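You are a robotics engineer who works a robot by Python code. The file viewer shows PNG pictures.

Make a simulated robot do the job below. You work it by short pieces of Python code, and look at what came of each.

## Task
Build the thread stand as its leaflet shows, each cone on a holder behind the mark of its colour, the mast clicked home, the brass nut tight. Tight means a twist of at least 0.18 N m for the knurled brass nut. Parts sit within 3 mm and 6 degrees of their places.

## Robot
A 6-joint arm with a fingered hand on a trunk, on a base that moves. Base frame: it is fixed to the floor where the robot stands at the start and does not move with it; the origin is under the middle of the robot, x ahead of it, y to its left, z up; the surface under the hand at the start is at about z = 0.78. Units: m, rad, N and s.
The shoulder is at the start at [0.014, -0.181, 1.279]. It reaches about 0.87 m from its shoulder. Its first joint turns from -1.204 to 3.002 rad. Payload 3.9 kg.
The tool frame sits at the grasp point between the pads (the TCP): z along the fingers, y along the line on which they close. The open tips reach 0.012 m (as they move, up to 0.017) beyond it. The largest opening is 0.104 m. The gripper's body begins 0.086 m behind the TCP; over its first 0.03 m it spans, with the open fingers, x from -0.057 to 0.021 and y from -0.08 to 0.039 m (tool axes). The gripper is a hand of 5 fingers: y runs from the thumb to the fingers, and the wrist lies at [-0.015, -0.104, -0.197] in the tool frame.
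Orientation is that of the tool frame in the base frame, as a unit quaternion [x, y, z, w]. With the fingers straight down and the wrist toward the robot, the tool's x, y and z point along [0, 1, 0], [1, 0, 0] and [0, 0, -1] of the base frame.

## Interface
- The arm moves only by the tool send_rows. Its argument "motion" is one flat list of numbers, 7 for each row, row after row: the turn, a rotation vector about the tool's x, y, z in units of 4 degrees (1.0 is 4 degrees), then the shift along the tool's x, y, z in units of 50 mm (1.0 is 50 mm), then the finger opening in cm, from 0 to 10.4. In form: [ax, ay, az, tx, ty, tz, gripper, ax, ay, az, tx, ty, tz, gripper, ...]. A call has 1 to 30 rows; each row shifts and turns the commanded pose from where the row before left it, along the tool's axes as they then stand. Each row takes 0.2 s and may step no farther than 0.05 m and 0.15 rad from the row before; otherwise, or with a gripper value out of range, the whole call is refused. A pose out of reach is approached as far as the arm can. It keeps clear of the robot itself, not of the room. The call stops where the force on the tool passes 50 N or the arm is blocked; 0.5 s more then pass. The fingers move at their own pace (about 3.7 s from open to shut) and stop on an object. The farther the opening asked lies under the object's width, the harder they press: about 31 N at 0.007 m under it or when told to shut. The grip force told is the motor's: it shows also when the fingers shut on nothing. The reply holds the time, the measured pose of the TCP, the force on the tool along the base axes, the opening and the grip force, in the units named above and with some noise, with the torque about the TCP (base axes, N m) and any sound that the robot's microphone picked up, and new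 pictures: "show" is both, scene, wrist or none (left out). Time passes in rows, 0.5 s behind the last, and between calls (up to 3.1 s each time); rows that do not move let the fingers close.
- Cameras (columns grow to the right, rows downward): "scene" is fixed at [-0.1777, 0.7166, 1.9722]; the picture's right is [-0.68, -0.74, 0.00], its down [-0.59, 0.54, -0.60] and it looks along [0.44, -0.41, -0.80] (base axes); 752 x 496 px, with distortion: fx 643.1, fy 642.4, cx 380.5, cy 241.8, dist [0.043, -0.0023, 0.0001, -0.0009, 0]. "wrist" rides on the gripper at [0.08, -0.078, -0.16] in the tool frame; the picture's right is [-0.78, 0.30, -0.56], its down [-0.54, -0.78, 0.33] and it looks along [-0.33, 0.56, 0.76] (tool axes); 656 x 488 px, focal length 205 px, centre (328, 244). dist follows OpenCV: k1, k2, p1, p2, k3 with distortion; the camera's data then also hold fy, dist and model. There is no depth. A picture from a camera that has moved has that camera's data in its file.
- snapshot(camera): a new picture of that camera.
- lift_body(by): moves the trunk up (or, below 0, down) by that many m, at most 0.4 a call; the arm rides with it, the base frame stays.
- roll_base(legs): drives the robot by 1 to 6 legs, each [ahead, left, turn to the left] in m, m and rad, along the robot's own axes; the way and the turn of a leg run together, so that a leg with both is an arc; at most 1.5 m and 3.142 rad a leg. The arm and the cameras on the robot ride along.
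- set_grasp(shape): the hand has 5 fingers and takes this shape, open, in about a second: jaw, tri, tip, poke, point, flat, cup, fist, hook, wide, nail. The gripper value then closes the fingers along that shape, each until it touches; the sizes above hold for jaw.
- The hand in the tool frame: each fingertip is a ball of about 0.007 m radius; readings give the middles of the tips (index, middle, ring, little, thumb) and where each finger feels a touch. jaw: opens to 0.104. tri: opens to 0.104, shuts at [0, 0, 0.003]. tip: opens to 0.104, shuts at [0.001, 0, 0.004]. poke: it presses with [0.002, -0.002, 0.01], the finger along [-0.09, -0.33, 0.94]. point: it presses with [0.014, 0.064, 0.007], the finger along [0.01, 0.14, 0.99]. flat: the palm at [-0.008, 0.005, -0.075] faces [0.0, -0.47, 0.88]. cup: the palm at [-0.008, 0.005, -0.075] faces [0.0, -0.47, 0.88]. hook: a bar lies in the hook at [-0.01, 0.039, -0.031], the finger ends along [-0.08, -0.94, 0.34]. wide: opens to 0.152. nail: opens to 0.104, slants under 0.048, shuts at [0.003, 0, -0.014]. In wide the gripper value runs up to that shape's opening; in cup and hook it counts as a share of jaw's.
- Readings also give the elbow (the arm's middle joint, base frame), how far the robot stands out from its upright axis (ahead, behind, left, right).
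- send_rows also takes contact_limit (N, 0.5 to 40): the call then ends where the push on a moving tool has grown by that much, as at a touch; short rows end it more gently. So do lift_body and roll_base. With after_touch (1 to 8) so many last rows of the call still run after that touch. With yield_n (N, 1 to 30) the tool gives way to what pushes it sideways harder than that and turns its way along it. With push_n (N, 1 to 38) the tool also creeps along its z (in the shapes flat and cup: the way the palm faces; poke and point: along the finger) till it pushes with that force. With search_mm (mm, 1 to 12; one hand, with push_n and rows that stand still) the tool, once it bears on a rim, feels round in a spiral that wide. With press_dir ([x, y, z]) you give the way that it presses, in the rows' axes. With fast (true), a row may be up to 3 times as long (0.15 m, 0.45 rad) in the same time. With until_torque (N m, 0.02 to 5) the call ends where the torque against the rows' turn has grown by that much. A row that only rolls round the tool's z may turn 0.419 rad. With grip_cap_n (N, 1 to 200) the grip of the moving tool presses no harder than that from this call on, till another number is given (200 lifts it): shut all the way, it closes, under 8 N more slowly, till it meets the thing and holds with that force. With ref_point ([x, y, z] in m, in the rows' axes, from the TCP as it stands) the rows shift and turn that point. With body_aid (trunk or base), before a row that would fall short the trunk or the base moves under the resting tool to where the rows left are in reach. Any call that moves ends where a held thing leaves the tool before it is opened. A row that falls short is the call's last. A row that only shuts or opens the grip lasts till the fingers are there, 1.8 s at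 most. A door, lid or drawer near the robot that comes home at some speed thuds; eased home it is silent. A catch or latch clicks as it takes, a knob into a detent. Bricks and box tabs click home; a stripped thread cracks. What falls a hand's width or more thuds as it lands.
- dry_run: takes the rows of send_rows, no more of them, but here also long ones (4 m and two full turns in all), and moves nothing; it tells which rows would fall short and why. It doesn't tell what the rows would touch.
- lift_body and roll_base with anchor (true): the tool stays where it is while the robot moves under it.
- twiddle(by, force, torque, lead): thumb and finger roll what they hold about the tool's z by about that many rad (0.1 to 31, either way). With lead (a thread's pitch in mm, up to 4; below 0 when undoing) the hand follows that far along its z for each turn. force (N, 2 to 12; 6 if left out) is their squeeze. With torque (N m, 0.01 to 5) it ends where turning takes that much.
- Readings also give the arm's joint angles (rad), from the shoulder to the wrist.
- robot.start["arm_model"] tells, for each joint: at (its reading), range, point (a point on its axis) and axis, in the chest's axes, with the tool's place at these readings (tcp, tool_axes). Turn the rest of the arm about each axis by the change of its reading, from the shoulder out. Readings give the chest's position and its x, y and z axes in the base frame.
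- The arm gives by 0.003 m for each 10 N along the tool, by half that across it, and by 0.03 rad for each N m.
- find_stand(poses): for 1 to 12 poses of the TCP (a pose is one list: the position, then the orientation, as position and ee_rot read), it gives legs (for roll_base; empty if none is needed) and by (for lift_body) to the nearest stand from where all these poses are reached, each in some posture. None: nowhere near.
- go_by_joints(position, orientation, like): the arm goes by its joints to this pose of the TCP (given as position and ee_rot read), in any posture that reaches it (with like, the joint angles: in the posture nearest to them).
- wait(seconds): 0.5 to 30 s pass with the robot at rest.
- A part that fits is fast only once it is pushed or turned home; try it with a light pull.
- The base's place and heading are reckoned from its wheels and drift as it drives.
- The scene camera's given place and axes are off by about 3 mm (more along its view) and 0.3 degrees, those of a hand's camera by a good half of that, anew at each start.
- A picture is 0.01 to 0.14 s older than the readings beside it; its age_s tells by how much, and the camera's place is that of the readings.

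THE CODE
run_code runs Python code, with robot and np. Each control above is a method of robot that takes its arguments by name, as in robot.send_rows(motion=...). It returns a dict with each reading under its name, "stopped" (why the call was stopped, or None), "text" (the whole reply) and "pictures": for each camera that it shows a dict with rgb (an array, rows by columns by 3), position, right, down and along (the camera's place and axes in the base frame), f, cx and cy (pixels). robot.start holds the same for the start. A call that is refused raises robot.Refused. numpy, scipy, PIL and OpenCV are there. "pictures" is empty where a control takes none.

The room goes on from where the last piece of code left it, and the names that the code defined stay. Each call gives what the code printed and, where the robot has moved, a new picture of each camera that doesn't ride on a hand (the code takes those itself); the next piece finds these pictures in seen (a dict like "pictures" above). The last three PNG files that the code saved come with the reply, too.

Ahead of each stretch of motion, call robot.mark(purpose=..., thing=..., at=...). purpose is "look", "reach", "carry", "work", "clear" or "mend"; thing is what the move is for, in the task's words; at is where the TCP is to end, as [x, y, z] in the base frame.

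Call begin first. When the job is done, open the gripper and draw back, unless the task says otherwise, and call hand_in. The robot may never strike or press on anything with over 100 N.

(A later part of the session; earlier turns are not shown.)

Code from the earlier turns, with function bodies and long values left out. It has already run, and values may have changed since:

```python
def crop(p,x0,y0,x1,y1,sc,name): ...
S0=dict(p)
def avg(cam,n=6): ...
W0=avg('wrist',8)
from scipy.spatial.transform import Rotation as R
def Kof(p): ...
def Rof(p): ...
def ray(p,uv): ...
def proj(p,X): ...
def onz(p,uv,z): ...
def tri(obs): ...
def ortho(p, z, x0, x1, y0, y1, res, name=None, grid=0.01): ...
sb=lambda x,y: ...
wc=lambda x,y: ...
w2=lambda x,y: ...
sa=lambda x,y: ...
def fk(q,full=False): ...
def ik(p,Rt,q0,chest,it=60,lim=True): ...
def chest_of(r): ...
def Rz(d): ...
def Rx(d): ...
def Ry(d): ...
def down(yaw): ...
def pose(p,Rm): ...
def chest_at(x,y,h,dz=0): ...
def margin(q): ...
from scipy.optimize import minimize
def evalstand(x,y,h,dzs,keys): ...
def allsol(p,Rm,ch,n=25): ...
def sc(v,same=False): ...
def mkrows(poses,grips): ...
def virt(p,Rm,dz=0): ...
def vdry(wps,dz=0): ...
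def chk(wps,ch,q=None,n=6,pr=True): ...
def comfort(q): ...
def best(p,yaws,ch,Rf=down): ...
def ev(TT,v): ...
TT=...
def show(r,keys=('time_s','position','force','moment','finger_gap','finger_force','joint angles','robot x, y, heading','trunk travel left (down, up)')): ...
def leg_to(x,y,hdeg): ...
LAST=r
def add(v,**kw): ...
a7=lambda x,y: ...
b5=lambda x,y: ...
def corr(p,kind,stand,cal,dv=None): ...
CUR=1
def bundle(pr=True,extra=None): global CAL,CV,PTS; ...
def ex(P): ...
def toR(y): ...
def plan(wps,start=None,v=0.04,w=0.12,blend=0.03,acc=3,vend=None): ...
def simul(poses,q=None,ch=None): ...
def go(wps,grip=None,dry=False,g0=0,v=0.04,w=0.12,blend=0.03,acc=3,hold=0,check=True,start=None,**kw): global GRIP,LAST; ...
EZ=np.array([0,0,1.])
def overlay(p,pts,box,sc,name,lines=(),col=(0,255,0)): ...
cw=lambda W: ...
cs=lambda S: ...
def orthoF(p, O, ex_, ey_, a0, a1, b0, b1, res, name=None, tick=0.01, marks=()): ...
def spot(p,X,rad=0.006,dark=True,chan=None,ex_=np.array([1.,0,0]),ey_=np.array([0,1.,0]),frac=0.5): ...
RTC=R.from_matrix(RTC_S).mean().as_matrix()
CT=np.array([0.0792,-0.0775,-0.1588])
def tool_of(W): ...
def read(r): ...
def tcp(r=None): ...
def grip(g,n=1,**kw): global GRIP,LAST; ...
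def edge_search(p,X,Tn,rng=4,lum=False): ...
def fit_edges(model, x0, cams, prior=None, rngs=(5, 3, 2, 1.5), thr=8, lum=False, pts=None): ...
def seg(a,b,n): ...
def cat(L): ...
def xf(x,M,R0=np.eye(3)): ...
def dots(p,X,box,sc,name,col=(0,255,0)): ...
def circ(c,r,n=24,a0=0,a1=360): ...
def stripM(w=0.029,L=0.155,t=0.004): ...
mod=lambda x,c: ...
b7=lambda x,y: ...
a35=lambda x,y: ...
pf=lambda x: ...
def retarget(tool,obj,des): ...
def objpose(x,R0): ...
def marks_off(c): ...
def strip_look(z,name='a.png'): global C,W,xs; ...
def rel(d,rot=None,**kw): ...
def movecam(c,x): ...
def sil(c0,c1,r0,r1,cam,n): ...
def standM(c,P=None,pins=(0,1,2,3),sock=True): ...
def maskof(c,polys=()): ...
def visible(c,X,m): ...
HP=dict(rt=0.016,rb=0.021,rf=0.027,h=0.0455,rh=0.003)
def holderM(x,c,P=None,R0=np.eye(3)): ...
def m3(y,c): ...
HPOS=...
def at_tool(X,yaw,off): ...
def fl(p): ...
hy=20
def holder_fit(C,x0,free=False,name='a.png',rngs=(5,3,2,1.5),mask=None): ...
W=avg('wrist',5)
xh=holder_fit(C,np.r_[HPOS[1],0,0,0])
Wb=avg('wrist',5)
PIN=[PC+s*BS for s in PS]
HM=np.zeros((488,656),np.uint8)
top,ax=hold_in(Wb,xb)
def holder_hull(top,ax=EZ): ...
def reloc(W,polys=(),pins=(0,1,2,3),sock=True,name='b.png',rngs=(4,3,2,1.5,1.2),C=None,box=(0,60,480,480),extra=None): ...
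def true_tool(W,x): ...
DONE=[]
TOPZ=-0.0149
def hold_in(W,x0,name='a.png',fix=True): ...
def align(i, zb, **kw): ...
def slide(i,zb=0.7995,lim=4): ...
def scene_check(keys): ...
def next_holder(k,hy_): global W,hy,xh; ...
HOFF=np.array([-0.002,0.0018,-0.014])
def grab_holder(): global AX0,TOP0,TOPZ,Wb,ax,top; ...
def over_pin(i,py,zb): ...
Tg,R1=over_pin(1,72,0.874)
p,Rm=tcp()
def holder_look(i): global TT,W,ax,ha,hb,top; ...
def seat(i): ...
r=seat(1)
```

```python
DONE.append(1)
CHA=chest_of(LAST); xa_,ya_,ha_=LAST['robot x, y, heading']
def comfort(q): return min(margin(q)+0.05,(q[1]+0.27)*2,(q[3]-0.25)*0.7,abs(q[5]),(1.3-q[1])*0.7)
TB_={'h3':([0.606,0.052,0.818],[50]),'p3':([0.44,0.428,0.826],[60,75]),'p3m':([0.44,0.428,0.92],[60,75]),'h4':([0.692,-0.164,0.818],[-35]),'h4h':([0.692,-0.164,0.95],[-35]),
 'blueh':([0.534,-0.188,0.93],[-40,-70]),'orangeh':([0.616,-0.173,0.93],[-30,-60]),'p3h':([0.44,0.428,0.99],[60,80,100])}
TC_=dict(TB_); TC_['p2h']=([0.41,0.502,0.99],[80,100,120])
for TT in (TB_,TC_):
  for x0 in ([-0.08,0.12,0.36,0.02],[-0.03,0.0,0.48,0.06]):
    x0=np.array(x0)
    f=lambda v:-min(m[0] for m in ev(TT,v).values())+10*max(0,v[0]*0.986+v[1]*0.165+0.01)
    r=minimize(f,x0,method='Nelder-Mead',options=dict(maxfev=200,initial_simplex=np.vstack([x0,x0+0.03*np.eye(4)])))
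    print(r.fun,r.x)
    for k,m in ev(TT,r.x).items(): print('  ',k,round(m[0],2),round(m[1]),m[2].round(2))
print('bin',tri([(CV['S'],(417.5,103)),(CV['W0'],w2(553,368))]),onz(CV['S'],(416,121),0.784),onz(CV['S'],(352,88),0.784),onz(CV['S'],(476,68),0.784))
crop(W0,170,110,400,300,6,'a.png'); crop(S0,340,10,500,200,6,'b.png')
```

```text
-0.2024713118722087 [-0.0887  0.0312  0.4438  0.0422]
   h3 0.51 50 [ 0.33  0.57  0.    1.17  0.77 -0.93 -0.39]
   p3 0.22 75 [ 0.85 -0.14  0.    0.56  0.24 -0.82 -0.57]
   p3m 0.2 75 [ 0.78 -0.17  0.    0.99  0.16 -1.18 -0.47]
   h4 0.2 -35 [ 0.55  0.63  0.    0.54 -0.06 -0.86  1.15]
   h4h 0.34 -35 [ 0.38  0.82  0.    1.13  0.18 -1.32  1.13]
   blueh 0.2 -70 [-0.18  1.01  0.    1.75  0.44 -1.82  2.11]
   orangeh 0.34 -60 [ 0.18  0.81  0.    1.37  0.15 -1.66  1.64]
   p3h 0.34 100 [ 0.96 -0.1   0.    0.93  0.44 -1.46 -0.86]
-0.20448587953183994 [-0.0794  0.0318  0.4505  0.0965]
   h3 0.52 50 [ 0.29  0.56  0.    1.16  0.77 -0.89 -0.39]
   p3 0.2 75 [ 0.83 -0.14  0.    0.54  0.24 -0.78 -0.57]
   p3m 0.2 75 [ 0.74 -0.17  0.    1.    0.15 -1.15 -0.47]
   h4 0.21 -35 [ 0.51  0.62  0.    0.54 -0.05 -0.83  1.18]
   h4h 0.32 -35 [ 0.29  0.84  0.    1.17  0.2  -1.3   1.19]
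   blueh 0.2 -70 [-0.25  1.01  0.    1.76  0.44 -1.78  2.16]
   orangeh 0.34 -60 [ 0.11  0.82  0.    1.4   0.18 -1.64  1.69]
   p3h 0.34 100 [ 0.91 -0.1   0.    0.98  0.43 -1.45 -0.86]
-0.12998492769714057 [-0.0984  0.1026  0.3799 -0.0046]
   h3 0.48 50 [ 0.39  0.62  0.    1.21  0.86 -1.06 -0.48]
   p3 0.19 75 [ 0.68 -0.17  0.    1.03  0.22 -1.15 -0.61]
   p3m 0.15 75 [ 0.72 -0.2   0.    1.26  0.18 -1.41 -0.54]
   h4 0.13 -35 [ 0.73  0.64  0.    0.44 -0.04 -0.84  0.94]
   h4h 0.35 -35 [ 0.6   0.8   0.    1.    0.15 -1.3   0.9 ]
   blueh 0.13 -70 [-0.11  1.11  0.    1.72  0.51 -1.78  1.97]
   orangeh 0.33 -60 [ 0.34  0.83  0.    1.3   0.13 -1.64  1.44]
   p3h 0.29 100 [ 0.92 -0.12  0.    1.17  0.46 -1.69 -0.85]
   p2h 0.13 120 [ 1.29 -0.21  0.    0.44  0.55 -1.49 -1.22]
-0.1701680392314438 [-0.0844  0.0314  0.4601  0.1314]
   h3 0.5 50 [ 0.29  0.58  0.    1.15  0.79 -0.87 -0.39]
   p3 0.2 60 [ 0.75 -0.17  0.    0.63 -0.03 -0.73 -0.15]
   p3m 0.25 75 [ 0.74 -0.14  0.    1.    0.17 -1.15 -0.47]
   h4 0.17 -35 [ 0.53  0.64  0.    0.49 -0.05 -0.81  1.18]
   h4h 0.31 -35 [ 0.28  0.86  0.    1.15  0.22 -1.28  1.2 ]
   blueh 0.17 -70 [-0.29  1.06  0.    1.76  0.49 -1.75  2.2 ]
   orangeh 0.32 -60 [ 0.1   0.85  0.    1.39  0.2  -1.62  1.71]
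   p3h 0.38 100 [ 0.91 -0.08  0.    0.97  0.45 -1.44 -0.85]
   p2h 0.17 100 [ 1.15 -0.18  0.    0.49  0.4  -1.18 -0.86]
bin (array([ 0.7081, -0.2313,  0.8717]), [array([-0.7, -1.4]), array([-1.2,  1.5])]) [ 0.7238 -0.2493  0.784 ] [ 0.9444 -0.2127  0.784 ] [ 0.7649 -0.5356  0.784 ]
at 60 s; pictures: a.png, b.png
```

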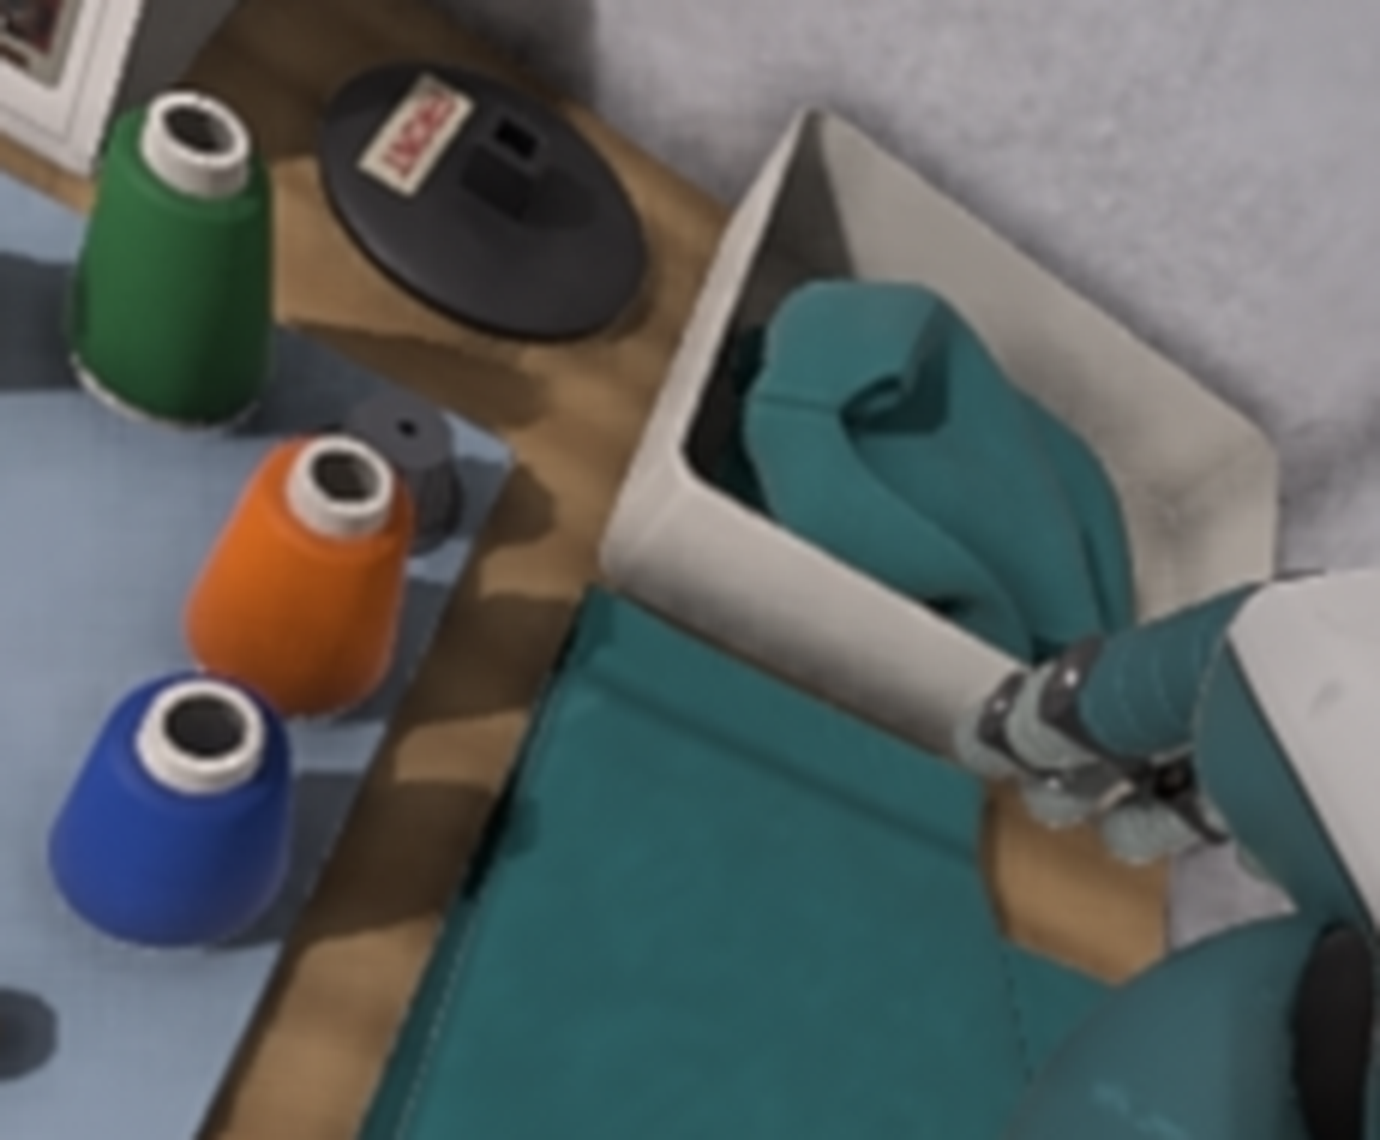

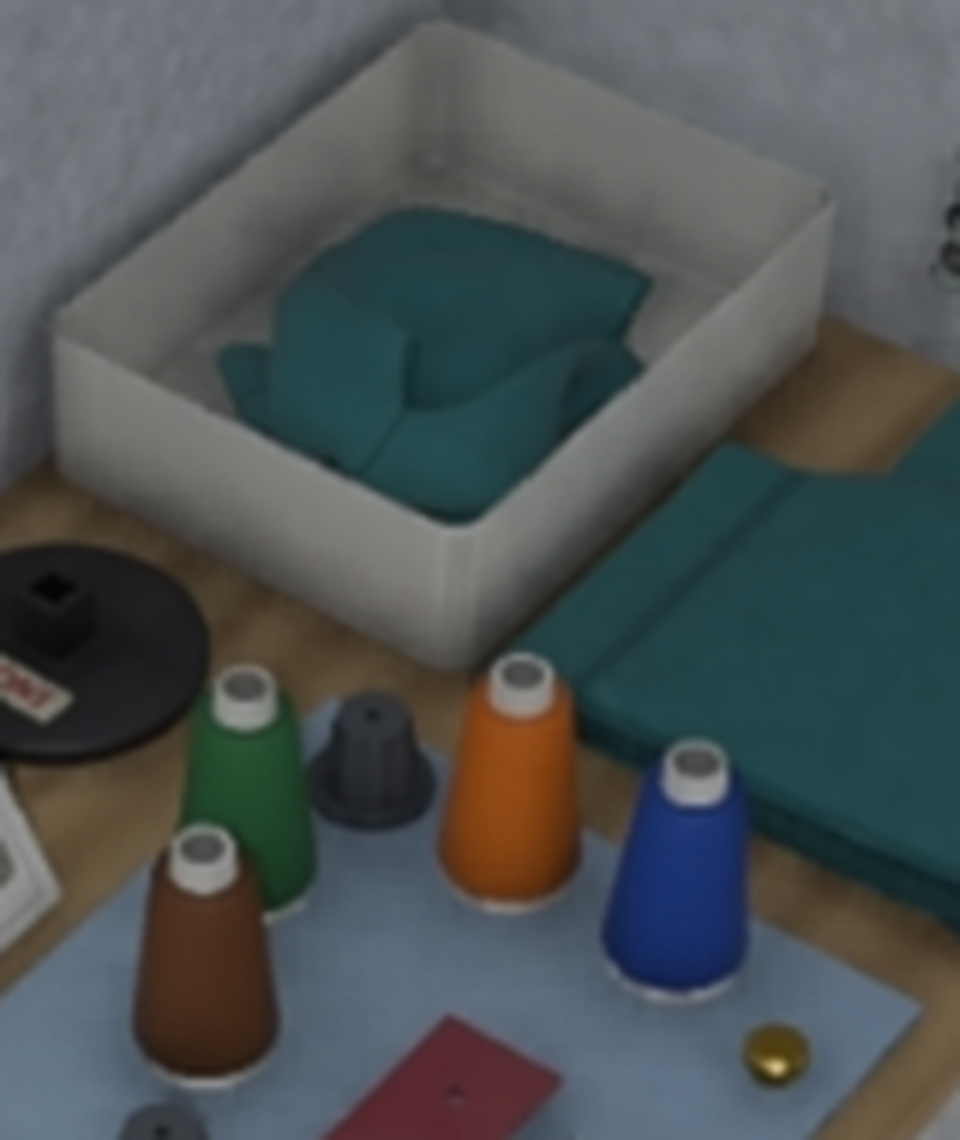

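```python
def tool_of(W):
    Rt=Rof(W)@RTC.T; p=np.array(W['position'])-Rt@CT
    d=CAL['st'].get(CUR)
    if d is not None:
        Rd=Rz(np.degrees(d[2])); return Rd@p+[d[0],d[1],0],Rd@Rt
    return p,Rt
def chest_of(r):
    p,Rm=np.array(r['chest position']),np.array(r['chest axes']).T
    d=CAL['st'].get(CUR)
    if d is not None:
        Rd=Rz(np.degrees(d[2])); return Rd@p+[d[0],d[1],0],Rd@Rm
    return p,Rm
p,Rm=tcp()
robot.mark(purpose='clear',thing='second holder',at=fl([p[0],p[1],0.925]))
grip(5.0)
r=go([([p[0],p[1],0.925],Rm)],v=0.025,acc=2); assert r and not r['stopped']
robot.mark(purpose='reach',thing='third holder',at=fl([0.605,0.052,0.822]))
r=robot.roll_base(legs=[leg_to(-0.083,0.033,45.5)]); LAST=r; show(r)
CUR=2; CAL['st'][2]=np.zeros(3)
W=avg('wrist',6)
c,x=reloc(W,[holder_hull(PIN[j]+[0,0,0.841]) for j in DONE],rngs=(6,5,4,3,2,1.5,1.2))
S=scene_check([3,4])
```

```text
stopped: None {'time_s': 61.0, 'position': [0.4067, 0.5026, 0.8262], 'force': [0.4, 0.0, -0.2], 'moment': [-0.04, 0.03, -0.01], 'finger_gap': 0.0502, 'finger_force': 0.0, 'joint angles': [0.583, -0.115, 0.0, 0.972, 0.274, -1.021, -0.646], 'robot x, y, heading': [-0.1392, 0.2287, 0.648], 'trunk travel left (down, up)': [-0.442, 0.015]}
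  extra: {'mean force': [-0.02, -0.07, 1.39], "joints allow a turn about the tool's z of": [0.524, -0.524]}
  tips [[0.0061, 0.0335, 0.0038], [-0.0115, 0.0332, 0.0038], [-0.026, 0.0322, 0.001], [-0.0419, 0.0352, -0.0117], [0.0005, -0.0328, 0.0037]]
rows 6 err 0.0001 min [ 0.57 -0.13  0.    0.97  0.23 -1.32 -0.65] max [ 0.58 -0.11  0.    1.29  0.27 -1.02 -0.56] dq 0.08 end [ 0.58 -0.13  0.    1.29  0.23 -1.32 -0.56]
stopped: None {'time_s': 62.9, 'position': [0.4068, 0.5021, 0.9247], 'force': [-0.7, -0.6, 0.0], 'moment': [0.0, -0.04, 0.01], 'finger_gap': 0.0504, 'finger_force': 0.1, 'joint angles': [0.576, -0.138, 0.0, 1.295, 0.22, -1.319, -0.557], 'robot x, y, heading': [-0.1392, 0.2287, 0.648], 'trunk travel left (down, up)': [-0.442, 0.015]}
  extra: {"joints allow a turn about the tool's z of": [0.349, -0.873]}
  off target mm [ 0.4 -0.2 -0. ] deg [ 0.34 -0.16  0.06]
stopped: None {'time_s': 65.4, 'position': [0.4163, 0.3758, 0.924], 'force': [0.4, -0.6, 0.3], 'moment': [0.03, 0.0, -0.02], 'finger_gap': 0.0504, 'finger_force': 0.1, 'joint angles': [0.576, -0.136, 0.0, 1.297, 0.22, -1.318, -0.557], 'robot x, y, heading': [-0.0863, 0.0304, 0.788], 'trunk travel left (down, up)': [-0.442, 0.015]}
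reloc mm/mrad [ 1.4  1.7  0.2 -1.5  0.3 -0.7] n 116 med 0.10
holder 3 scene offset mm [-0.2  0.5  0. ] 6.6
holder 4 scene offset mm [-0.2  0.1  0. ] 7.2
at 65 s; pictures: scene, b.png
```

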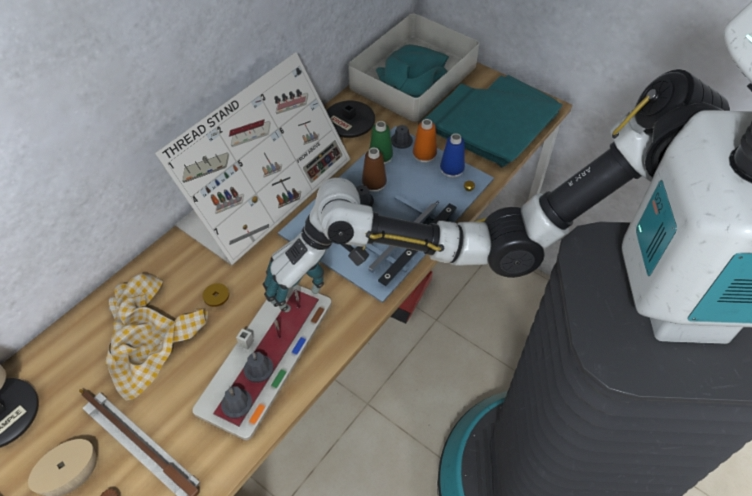

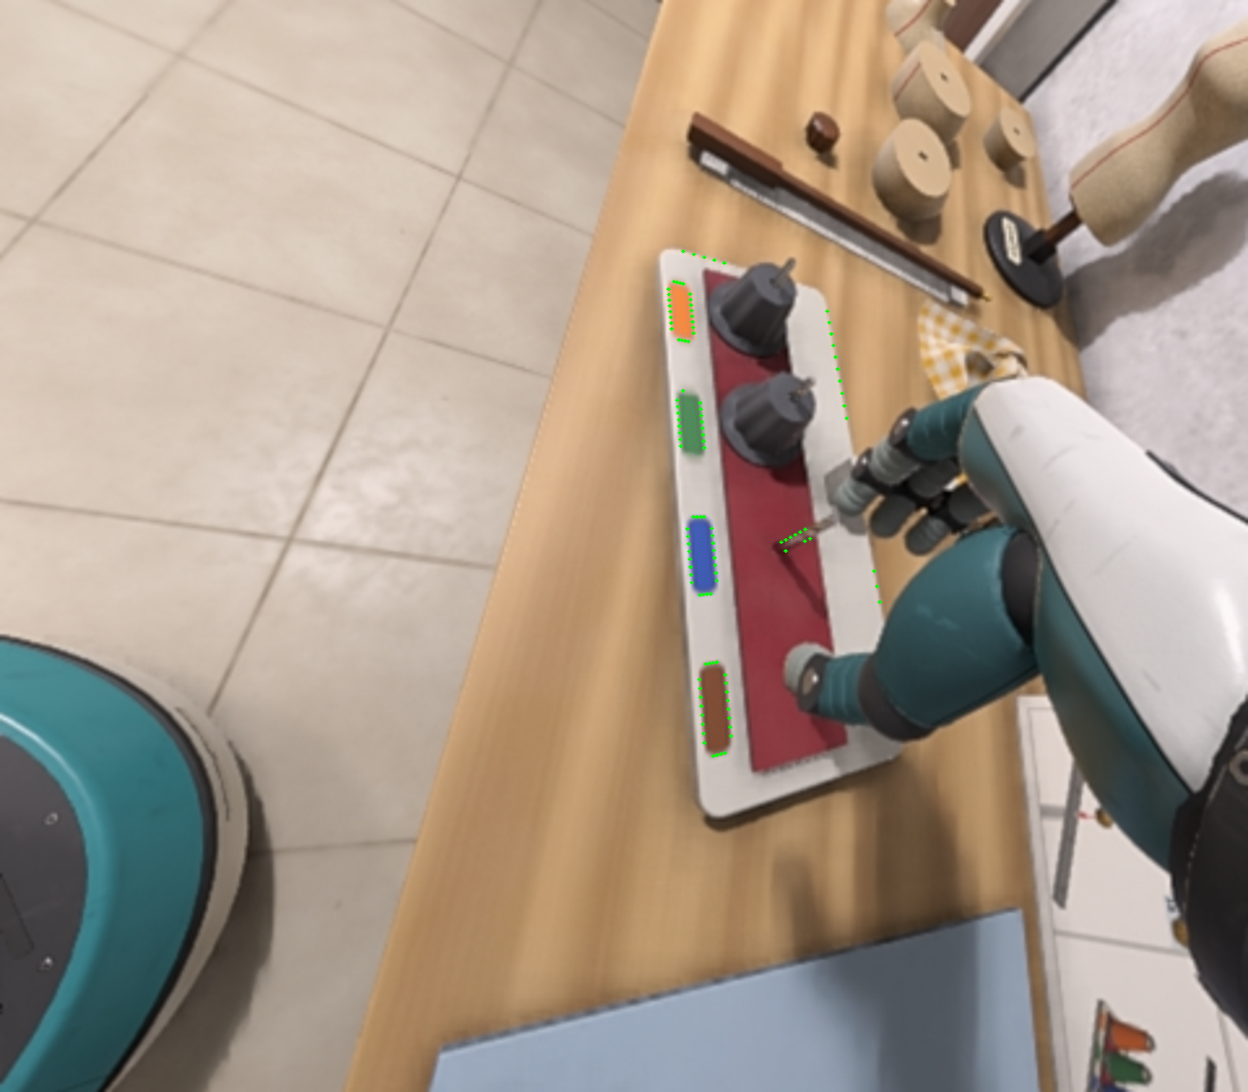

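```python
HOFF=np.array([-0.0028,0.0016,-0.009]); hy=50
G=at_tool(HPOS[3],hy,HOFF)
r=go([(G+[-0.012,0.015,0.095],hy),(G+[0,0,0.036],hy)],grip=4.6,v=0.03,blend=0.03)
assert r and not r['stopped']
W=avg('wrist',5); xh=holder_fit(cw(W),np.r_[HPOS[3],0,0,0]); print((xh[:3]-HPOS[3])*1000)
overlay(cw(W),{k:PTS[k] for k in ('brown','green','orange','blue','holder4')},(0,0,656,488),2,'b.png')
```

```text
rows 17 err 0.0000 min [ 0.24 -0.14  0.    1.27  0.22 -1.34 -0.56] max [ 0.58  0.63  0.    1.55  0.76 -0.97 -0.17] dq 0.07 end [ 0.27  0.6   0.    1.27  0.76 -0.97 -0.31]
stopped: None {'time_s': 69.2, 'position': [0.6024, 0.0517, 0.8562], 'force': [0.1, -0.7, -0.5], 'moment': [0.02, 0.03, -0.05], 'finger_gap': 0.0462, 'finger_force': 0.0, 'joint angles': [0.26, 0.599, 0.0, 1.295, 0.747, -0.974, -0.293], 'robot x, y, heading': [-0.0863, 0.0304, 0.788], 'trunk travel left (down, up)': [-0.442, 0.015]}
  extra: {"joints allow a turn about the tool's z of": [2.094, -0.698]}
  off target mm [-0.7  0.3 -0.8] deg [ 0.02 -0.17  0.13]
fit: n 100 med px 0.10
[ 0.131  -1.3029 -1.1124]
at 69 s; pictures: scene, a.png, b.png
```

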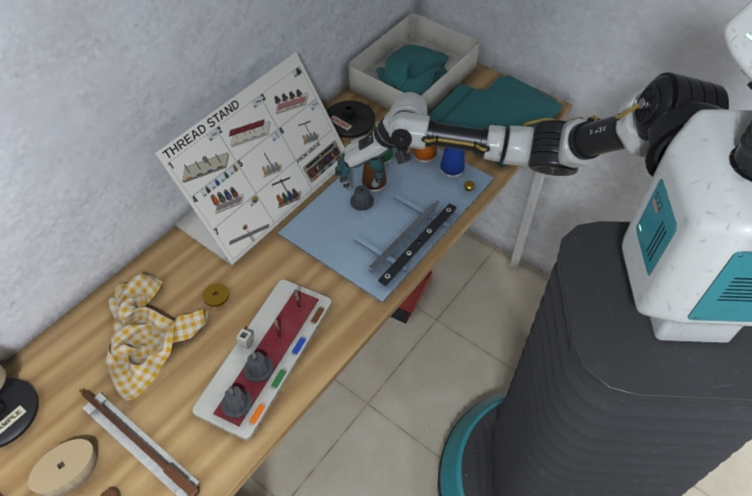

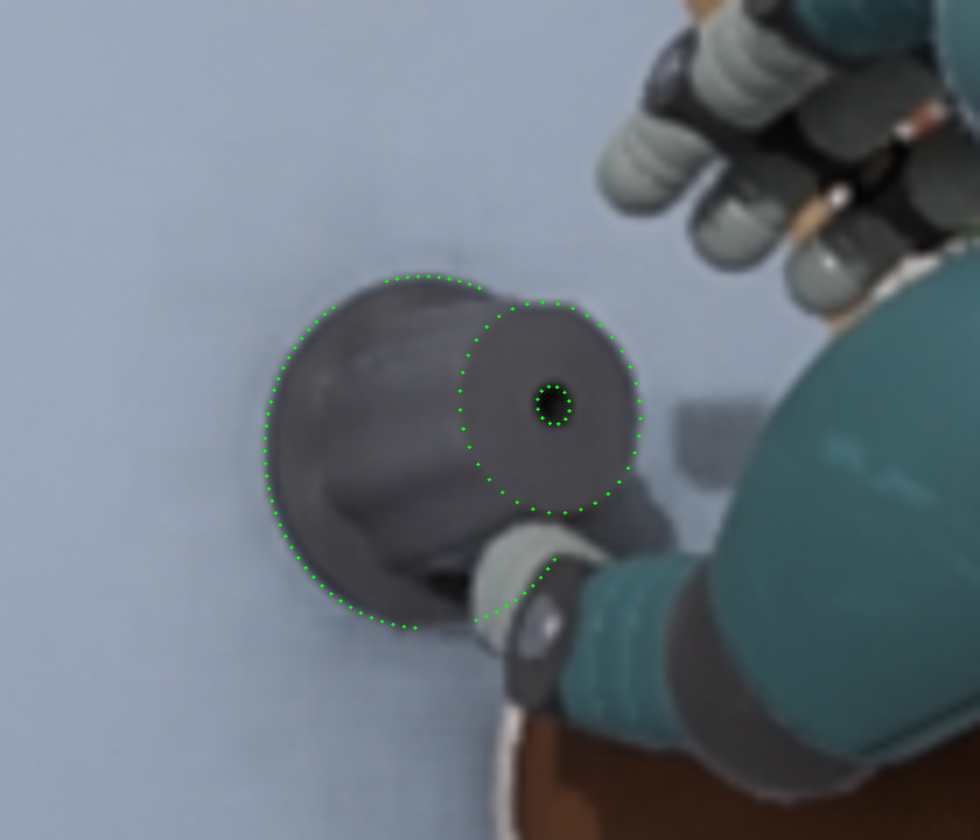

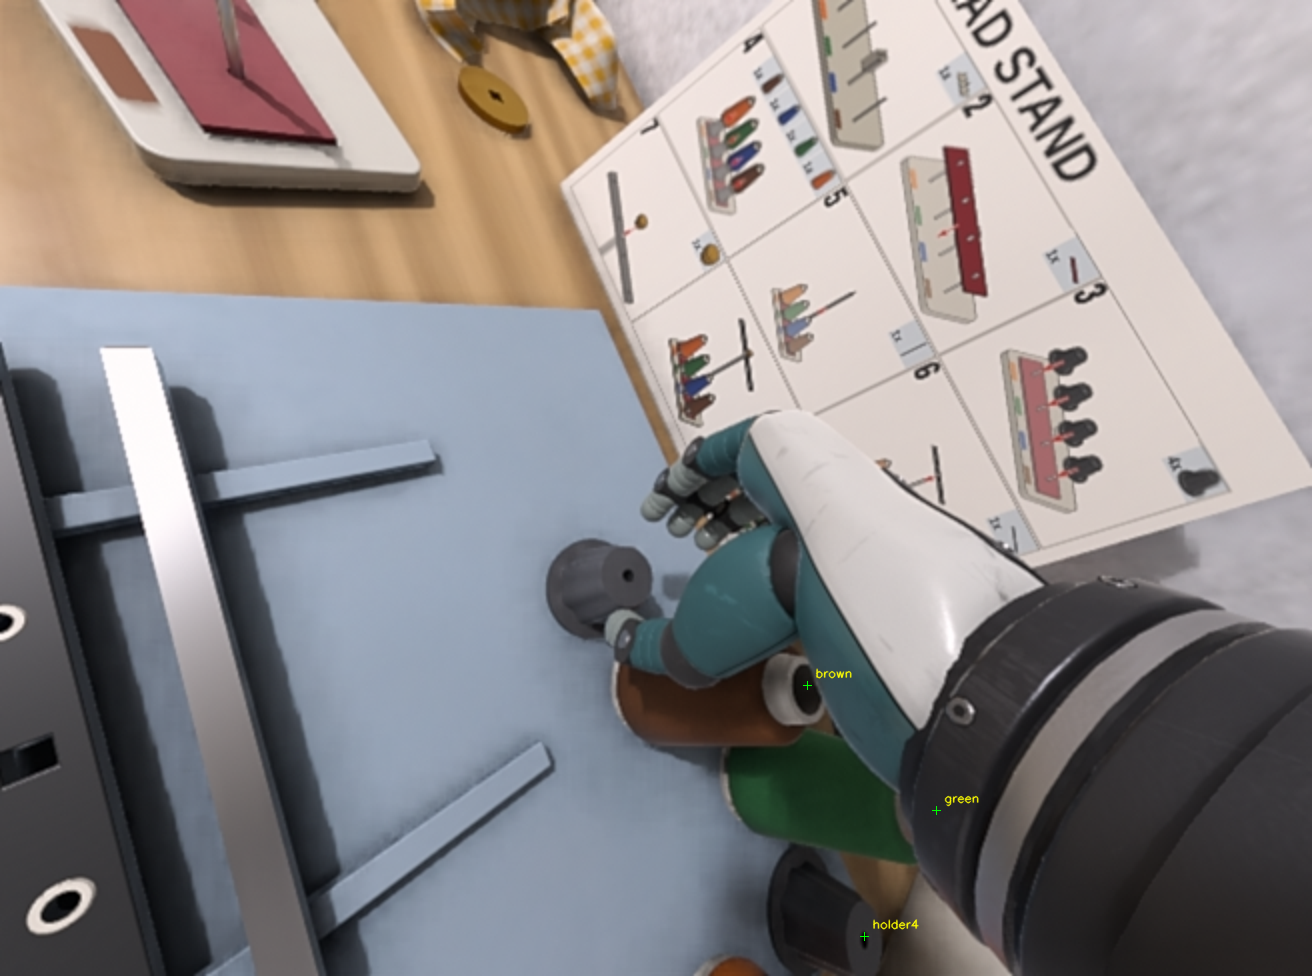

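```python
W8=W; C8=cw(W8); XH8=xh.copy()
def grab_holder(**kw):
    global top,ax,TOPZ,Wb,TOP0,AX0
    G=at_tool(xh[:3],hy,HOFF)
    r=go([(G,hy)],v=0.005,acc=1,check=False,contact_limit=3); assert not r['stopped']
    Wa=avg('wrist',3); xa=holder_fit(cw(Wa),xh,mask=HM); ta=tool_of(Wa); b=ta[1].T@(xa[:3]-ta[0]); print('before',b)
    r=grip(2.2,2,grip_cap_n=14); assert 0.026<r['finger_gap']<0.038
    Wb=avg('wrist',6); top,ax=hold_in(Wb,xa,fix=False); TOPZ=(top[2]+b[2])/2
    top,ax=hold_in(Wb,xa,name='c.png'); TOP0,AX0=top.copy(),ax.copy()
grab_holder()
Tg,R1=over_pin(2,66,0.872)
p,Rm=tcp()
robot.mark(purpose='carry',thing='third holder',at=fl(Tg-[0,0,0.072]))
wp=[(p+[-0.012,0.015,0.06],hy),([0.53,0.22,0.925],hy+7),(Tg+[0,0,0.022],R1),(Tg,R1)]
go(wp+[(Tg-[0,0,0.075],R1)],v=0.035,dry=True)
r=go(wp,v=0.03,blend=0.03,hold=1)
assert r
holder_look(2)
```

```text
stopped: None {'time_s': 71.3, 'position': [0.604, 0.0512, 0.8186], 'force': [-0.2, 1.1, -0.7], 'moment': [0.01, 0.0, -0.02], 'finger_gap': 0.0462, 'finger_force': 0.0, 'joint angles': [0.295, 0.552, 0.0, 1.155, 0.747, -0.895, -0.377], 'robot x, y, heading': [-0.0863, 0.0304, 0.788], 'trunk travel left (down, up)': [-0.442, 0.015]}
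  extra: {"joints allow a turn about the tool's z of": [1.92, -0.524]}
  off target mm [-1.1  0.2  1. ] deg [-0.03 -0.02 -0.46]
fit: n 83 med px 0.10
before [-0.0025  0.0008 -0.0095]
stopped: None {'time_s': 72.5, 'position': [0.6054, 0.0516, 0.8194], 'force': [0.5, 0.5, 1.1], 'moment': [-0.02, -0.04, -0.02], 'finger_gap': 0.0282, 'finger_force': 14.0, 'joint angles': [0.295, 0.552, 0.0, 1.157, 0.745, -0.895, -0.375], 'robot x, y, heading': [-0.0863, 0.0304, 0.788], 'trunk travel left (down, up)': [-0.442, 0.015]}
  extra: {'mean force': [-0.12, -0.35, 0.17], 'touch': [[0.0035, 0.0174, 0.0053], [-0.0094, 0.0176, 0.0057], None, None, [-0.0015, -0.0171, 0.0035]], "joints allow a turn about the tool's z of": [1.92, -0.524]}
  tips [[0.0071, 0.0214, 0.0045], [-0.0106, 0.0224, 0.0039], [-0.0269, 0.0178, -0.0004], [-0.0434, 0.0194, -0.0116], [0.0004, -0.0228, 0.0029]]
fit: n 88 med px 0.10
in hand: top [-3.83  0.96 -9.15] bottom [-3.74  0.84 32.35] tilt deg [-0.12  0.16]
fit: n 88 med px 0.09
in hand: top [-3.73  0.86 -9.33] bottom [-3.71  0.78 32.17] tilt deg [-0.04  0.11]
rows 19 err 0.0001 min [ 0.25 -0.2   0.    0.51  0.02 -1.27 -0.38] max [ 0.81  0.59  0.    1.47  0.74 -0.71 -0.2 ] dq 0.13 end [ 0.81 -0.17  0.    0.51  0.07 -0.71 -0.32]
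every row is in reach
fingertips at the last pose, as now bent (base frame): [[0.44, 0.451, 0.824], [0.457, 0.444, 0.824], [0.47, 0.433, 0.828], [0.485, 0.429, 0.84], [0.429, 0.408, 0.826]]
rows 20 err 0.0001 min [ 0.25 -0.2   0.    0.92  0.02 -1.27 -0.38] max [ 0.73  0.58  0.    1.48  0.74 -0.9  -0.2 ] dq 0.09 end [ 0.73 -0.19  0.    0.92  0.03 -1.03 -0.29]
stopped: None {'time_s': 76.9, 'position': [0.4376, 0.4291, 0.9033], 'force': [0.2, -0.4, 0.4], 'moment': [-0.02, 0.0, 0.03], 'finger_gap': 0.0288, 'finger_force': 13.9, 'joint angles': [0.726, -0.194, 0.0, 0.925, 0.03, -1.038, -0.293], 'robot x, y, heading': [-0.0863, 0.0304, 0.788], 'trunk travel left (down, up)': [-0.442, 0.015]}
  extra: {'touch': [[0.0038, 0.0186, 0.0056], [-0.0106, 0.0181, 0.0044], None, None, [-0.0015, -0.0172, 0.0036]], "joints allow a turn about the tool's z of": [0.349, -0.524]}
  off target mm [-0.4 -0.6 -0. ] deg [-0.17  0.24  0.28]
fit: n 82 med px 0.20
in hand: top [-3.4   0.57 -9.34] bottom [-4.12  0.7  32.16] tilt deg [ 1.   -0.18]
reloc mm/mrad [ 1.4  3.  -0.6 -4.5  0.3 -0.4] n 127 med 0.10
holder bottom - pin mm [  0.89   1.38 871.19] tilt deg [-0.1   0.48] true tcp [0.4379 0.4301 0.9034]
at 77 s; pictures: scene, c.png, a.png, b.png
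```

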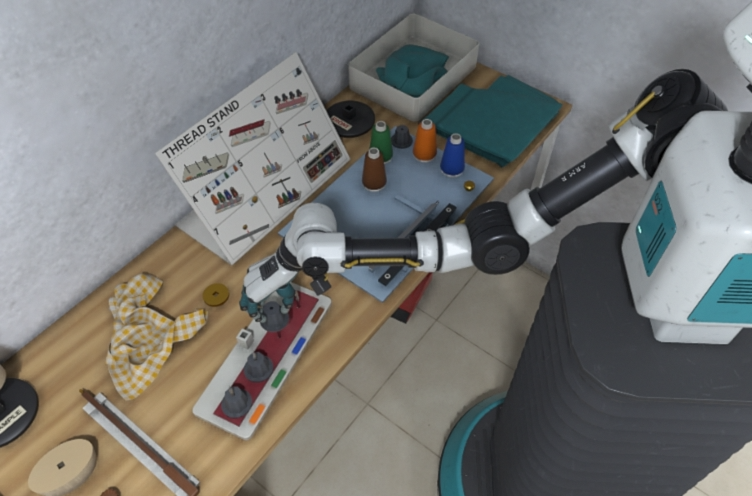

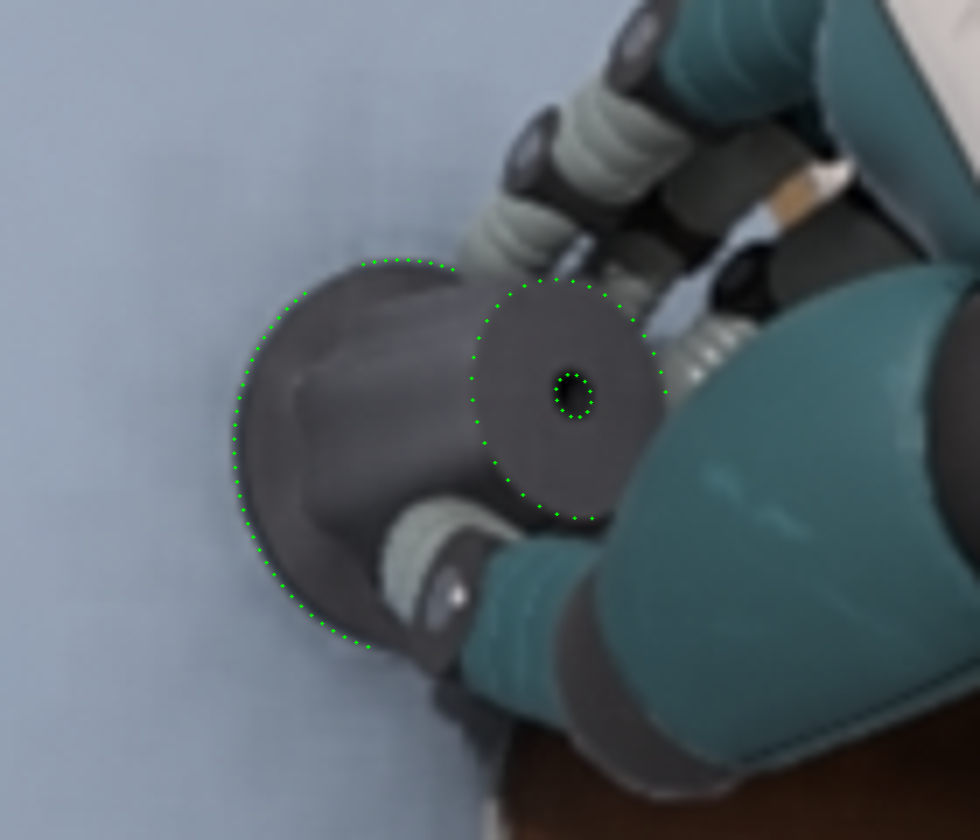

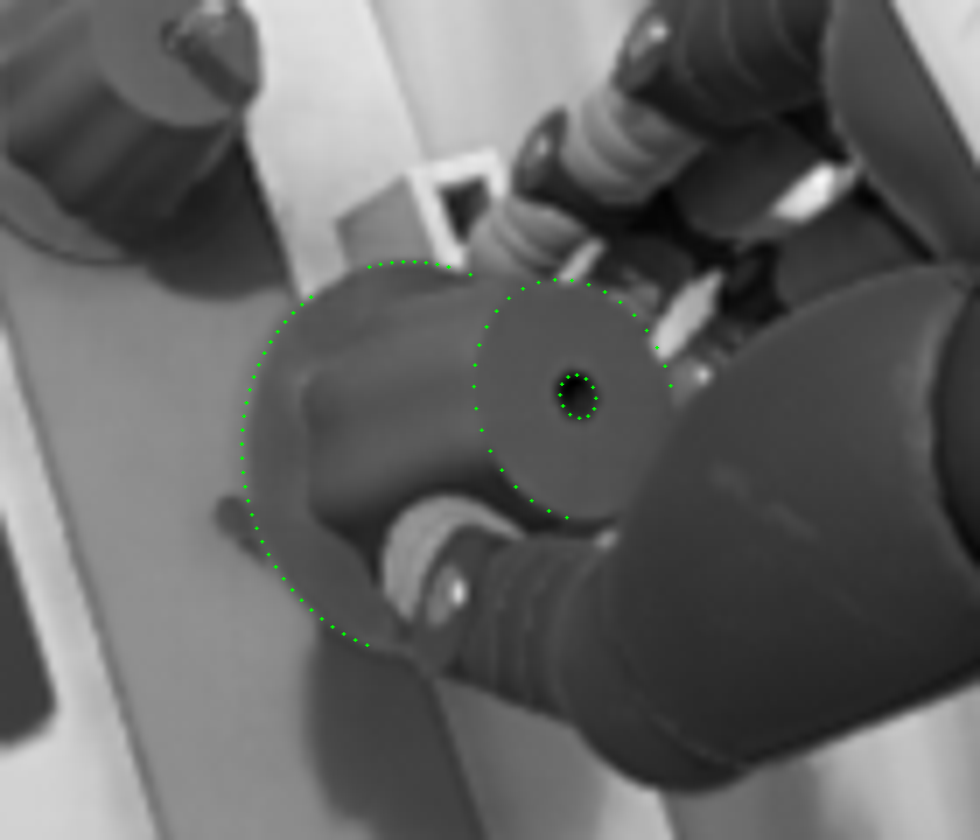

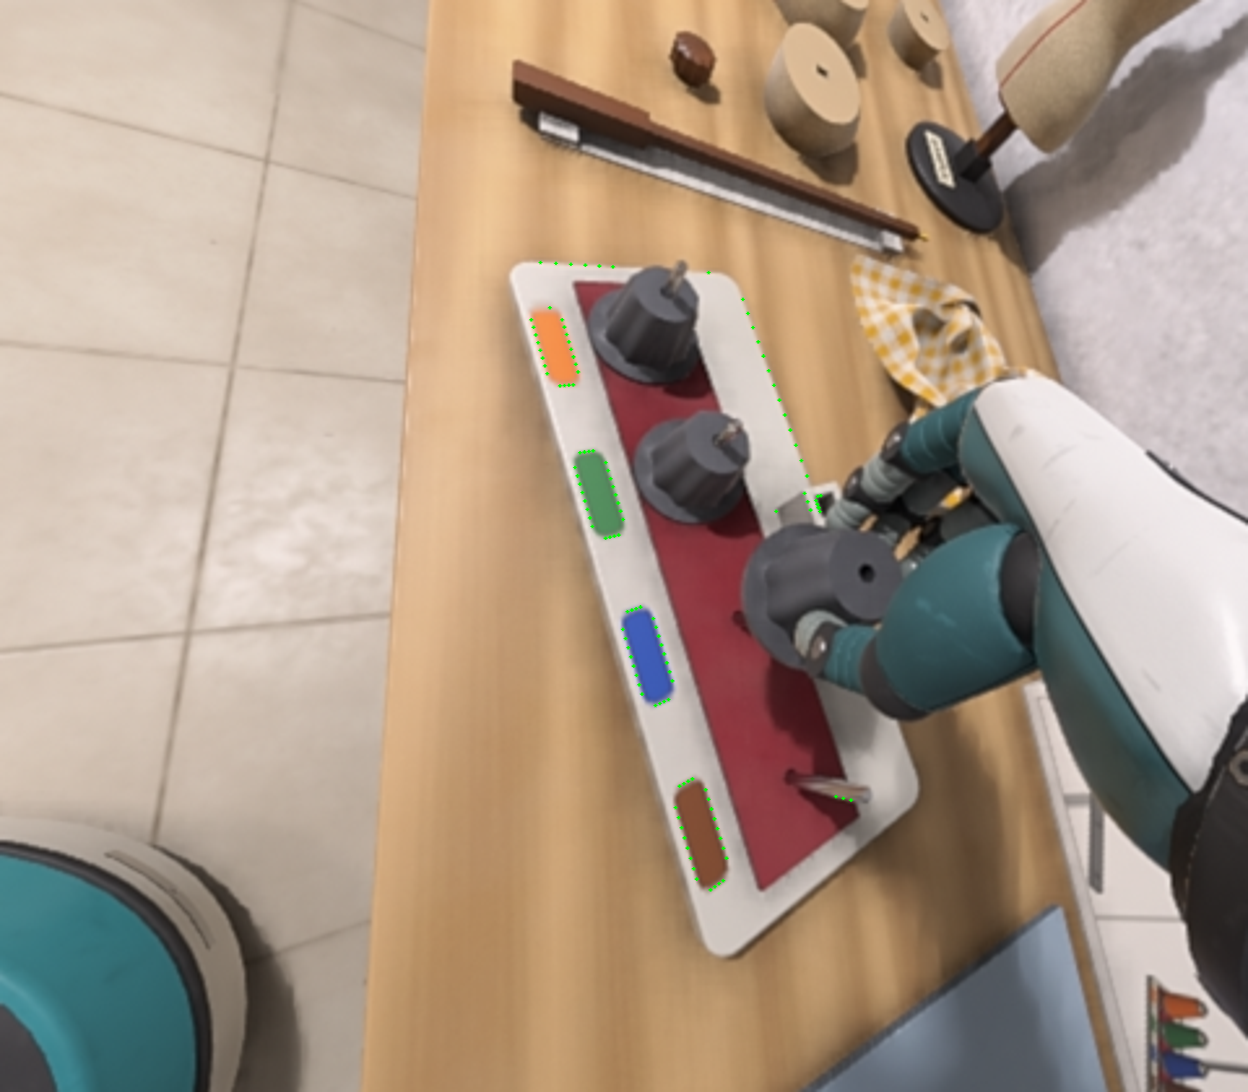

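```python
hb[1]-=0.0003
r=slide(2,zb=0.800)
holder_look(2)
```

```text
stopped: None {'time_s': 81.1, 'position': [0.437, 0.4281, 0.8337], 'force': [-0.8, -0.6, 2.0], 'moment': [0.0, 0.0, -0.01], 'finger_gap': 0.0295, 'finger_force': 14.0, 'joint angles': [0.787, -0.173, 0.0, 0.585, 0.072, -0.757, -0.321], 'robot x, y, heading': [-0.0863, 0.0304, 0.788], 'trunk travel left (down, up)': [-0.442, 0.015]}
  extra: {'touch': [[0.0037, 0.0176, 0.0047], [-0.0099, 0.0174, 0.0033], None, None, [-0.0012, -0.0173, 0.0034]], "joints allow a turn about the tool's z of": [0.873, -0.175]}
  off target mm [-1.2 -0.6  2.6] deg [ 0.4  -0.07  0.01]
fit: n 67 med px 0.10
in hand: top [-3.92  0.63 -9.34] bottom [-3.53  0.38 32.16] tilt deg [-0.55  0.34]
reloc mm/mrad [ 1.4  1.1 -1.8 -2.6  0.3  0.2] n 134 med 0.09
holder bottom - pin mm [ -0.02   0.49 800.67] tilt deg [0.39 0.18] true tcp [0.4371 0.4292 0.8328]
at 81 s; pictures: scene, a.png, b.png
```

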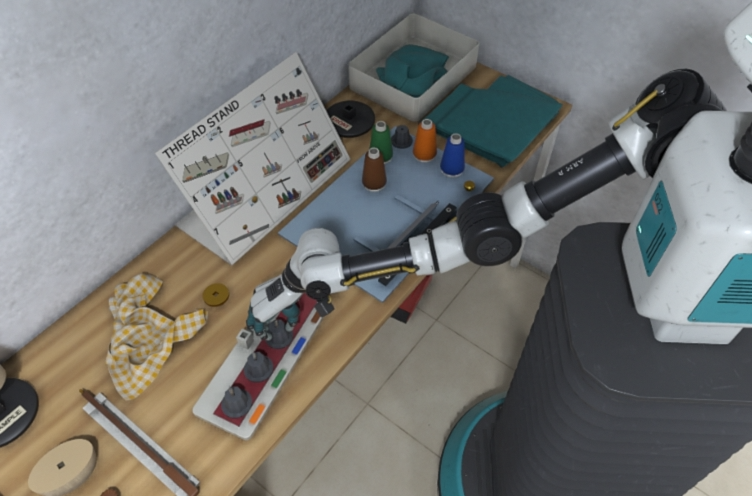

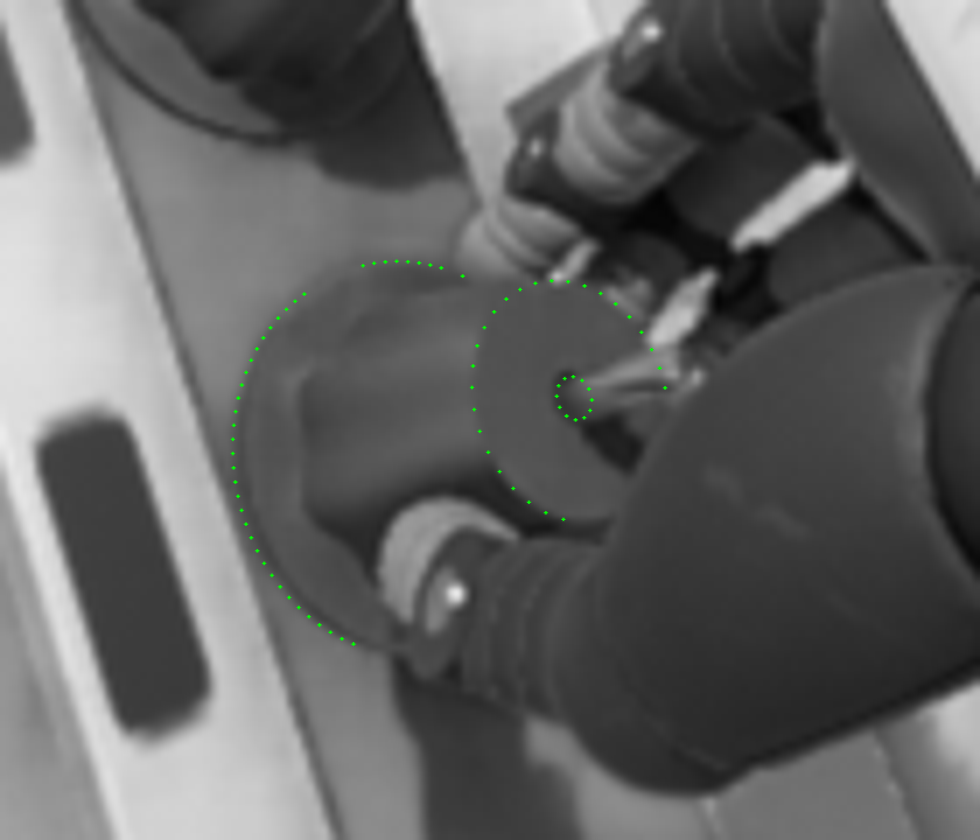

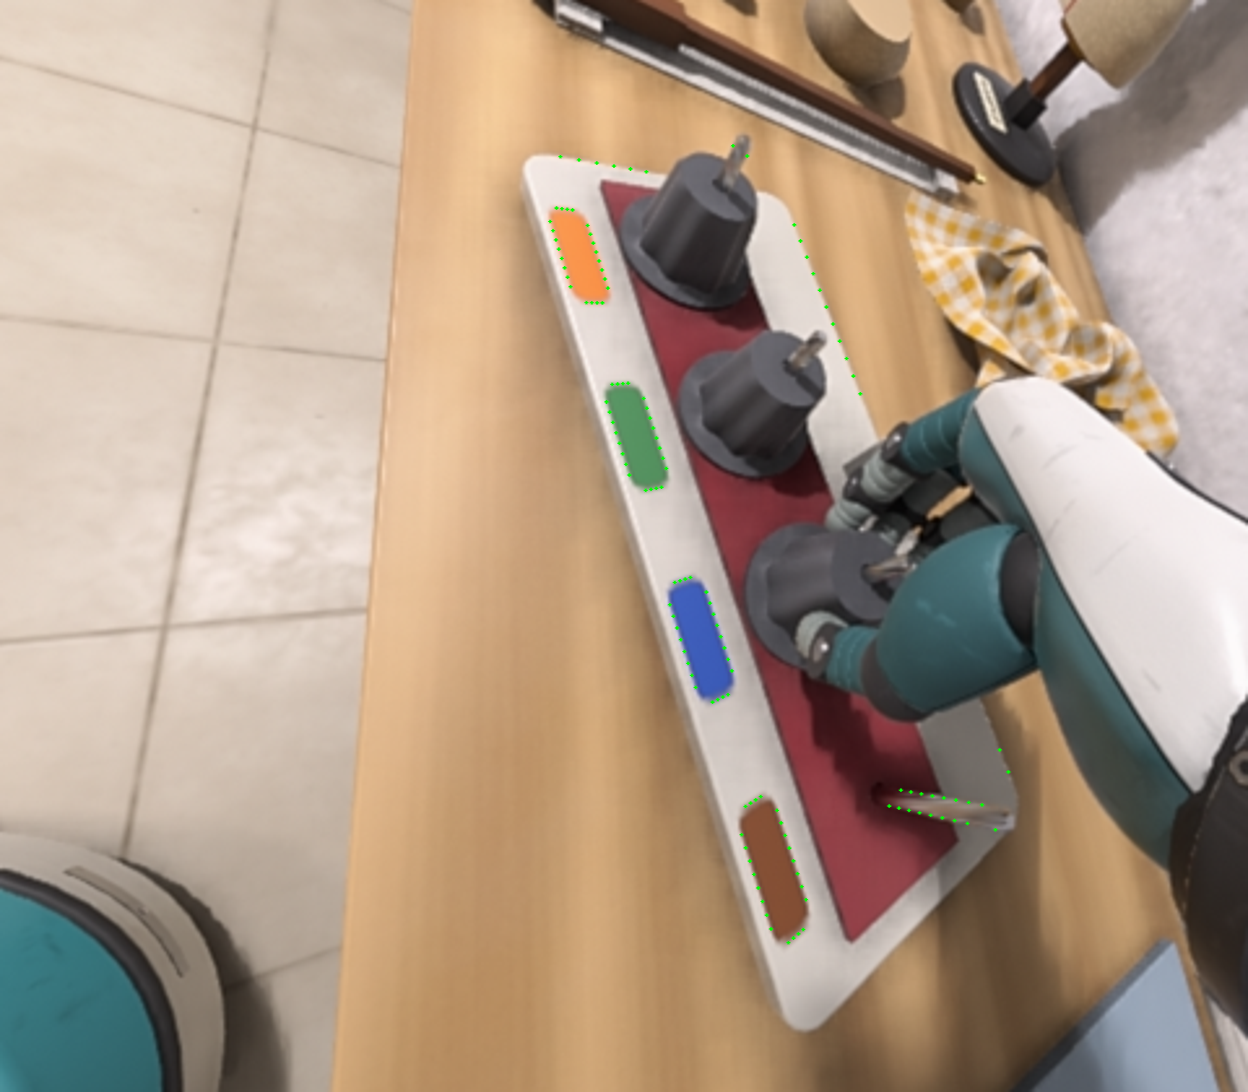

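```python
DONE.append(2)
hy=-32; HOFF=np.array([-0.003,0.001,-0.008])
G=at_tool(HPOS[4],hy,HOFF); p,Rm=tcp()
wp=[([p[0],p[1],0.92],Rm),([0.61,0.13,0.955],5),([G[0],G[1],0.95],hy),(G+[0,0,0.045],hy)]
go(wp,v=0.036,w=0.13,dry=True)
for k in ('orange','green','blue','brown'): print(k,down(hy).T@(PTS[k]-G))
```

```text
rows 26 err 0.0000 min [ 0.31 -0.19  0.    0.58 -0.1  -1.35 -0.32] max [ 0.79  0.8   0.    1.39  0.18 -0.76  1.11] dq 0.12 end [ 0.4   0.69  0.    0.81  0.06 -1.01  1.11]
every row is in reach
fingertips at the last pose, as now bent (base frame): [[0.714, -0.169, 0.859], [0.707, -0.185, 0.86], [0.693, -0.195, 0.863], [0.686, -0.21, 0.875], [0.674, -0.152, 0.86]]
orange [-0.0502 -0.058  -0.0757]
green [ 0.0618 -0.044  -0.0756]
blue [-0.1067 -0.1204 -0.0757]
brown [ 0.0948 -0.1311 -0.0757]
at 81 s; pictures: scene
```

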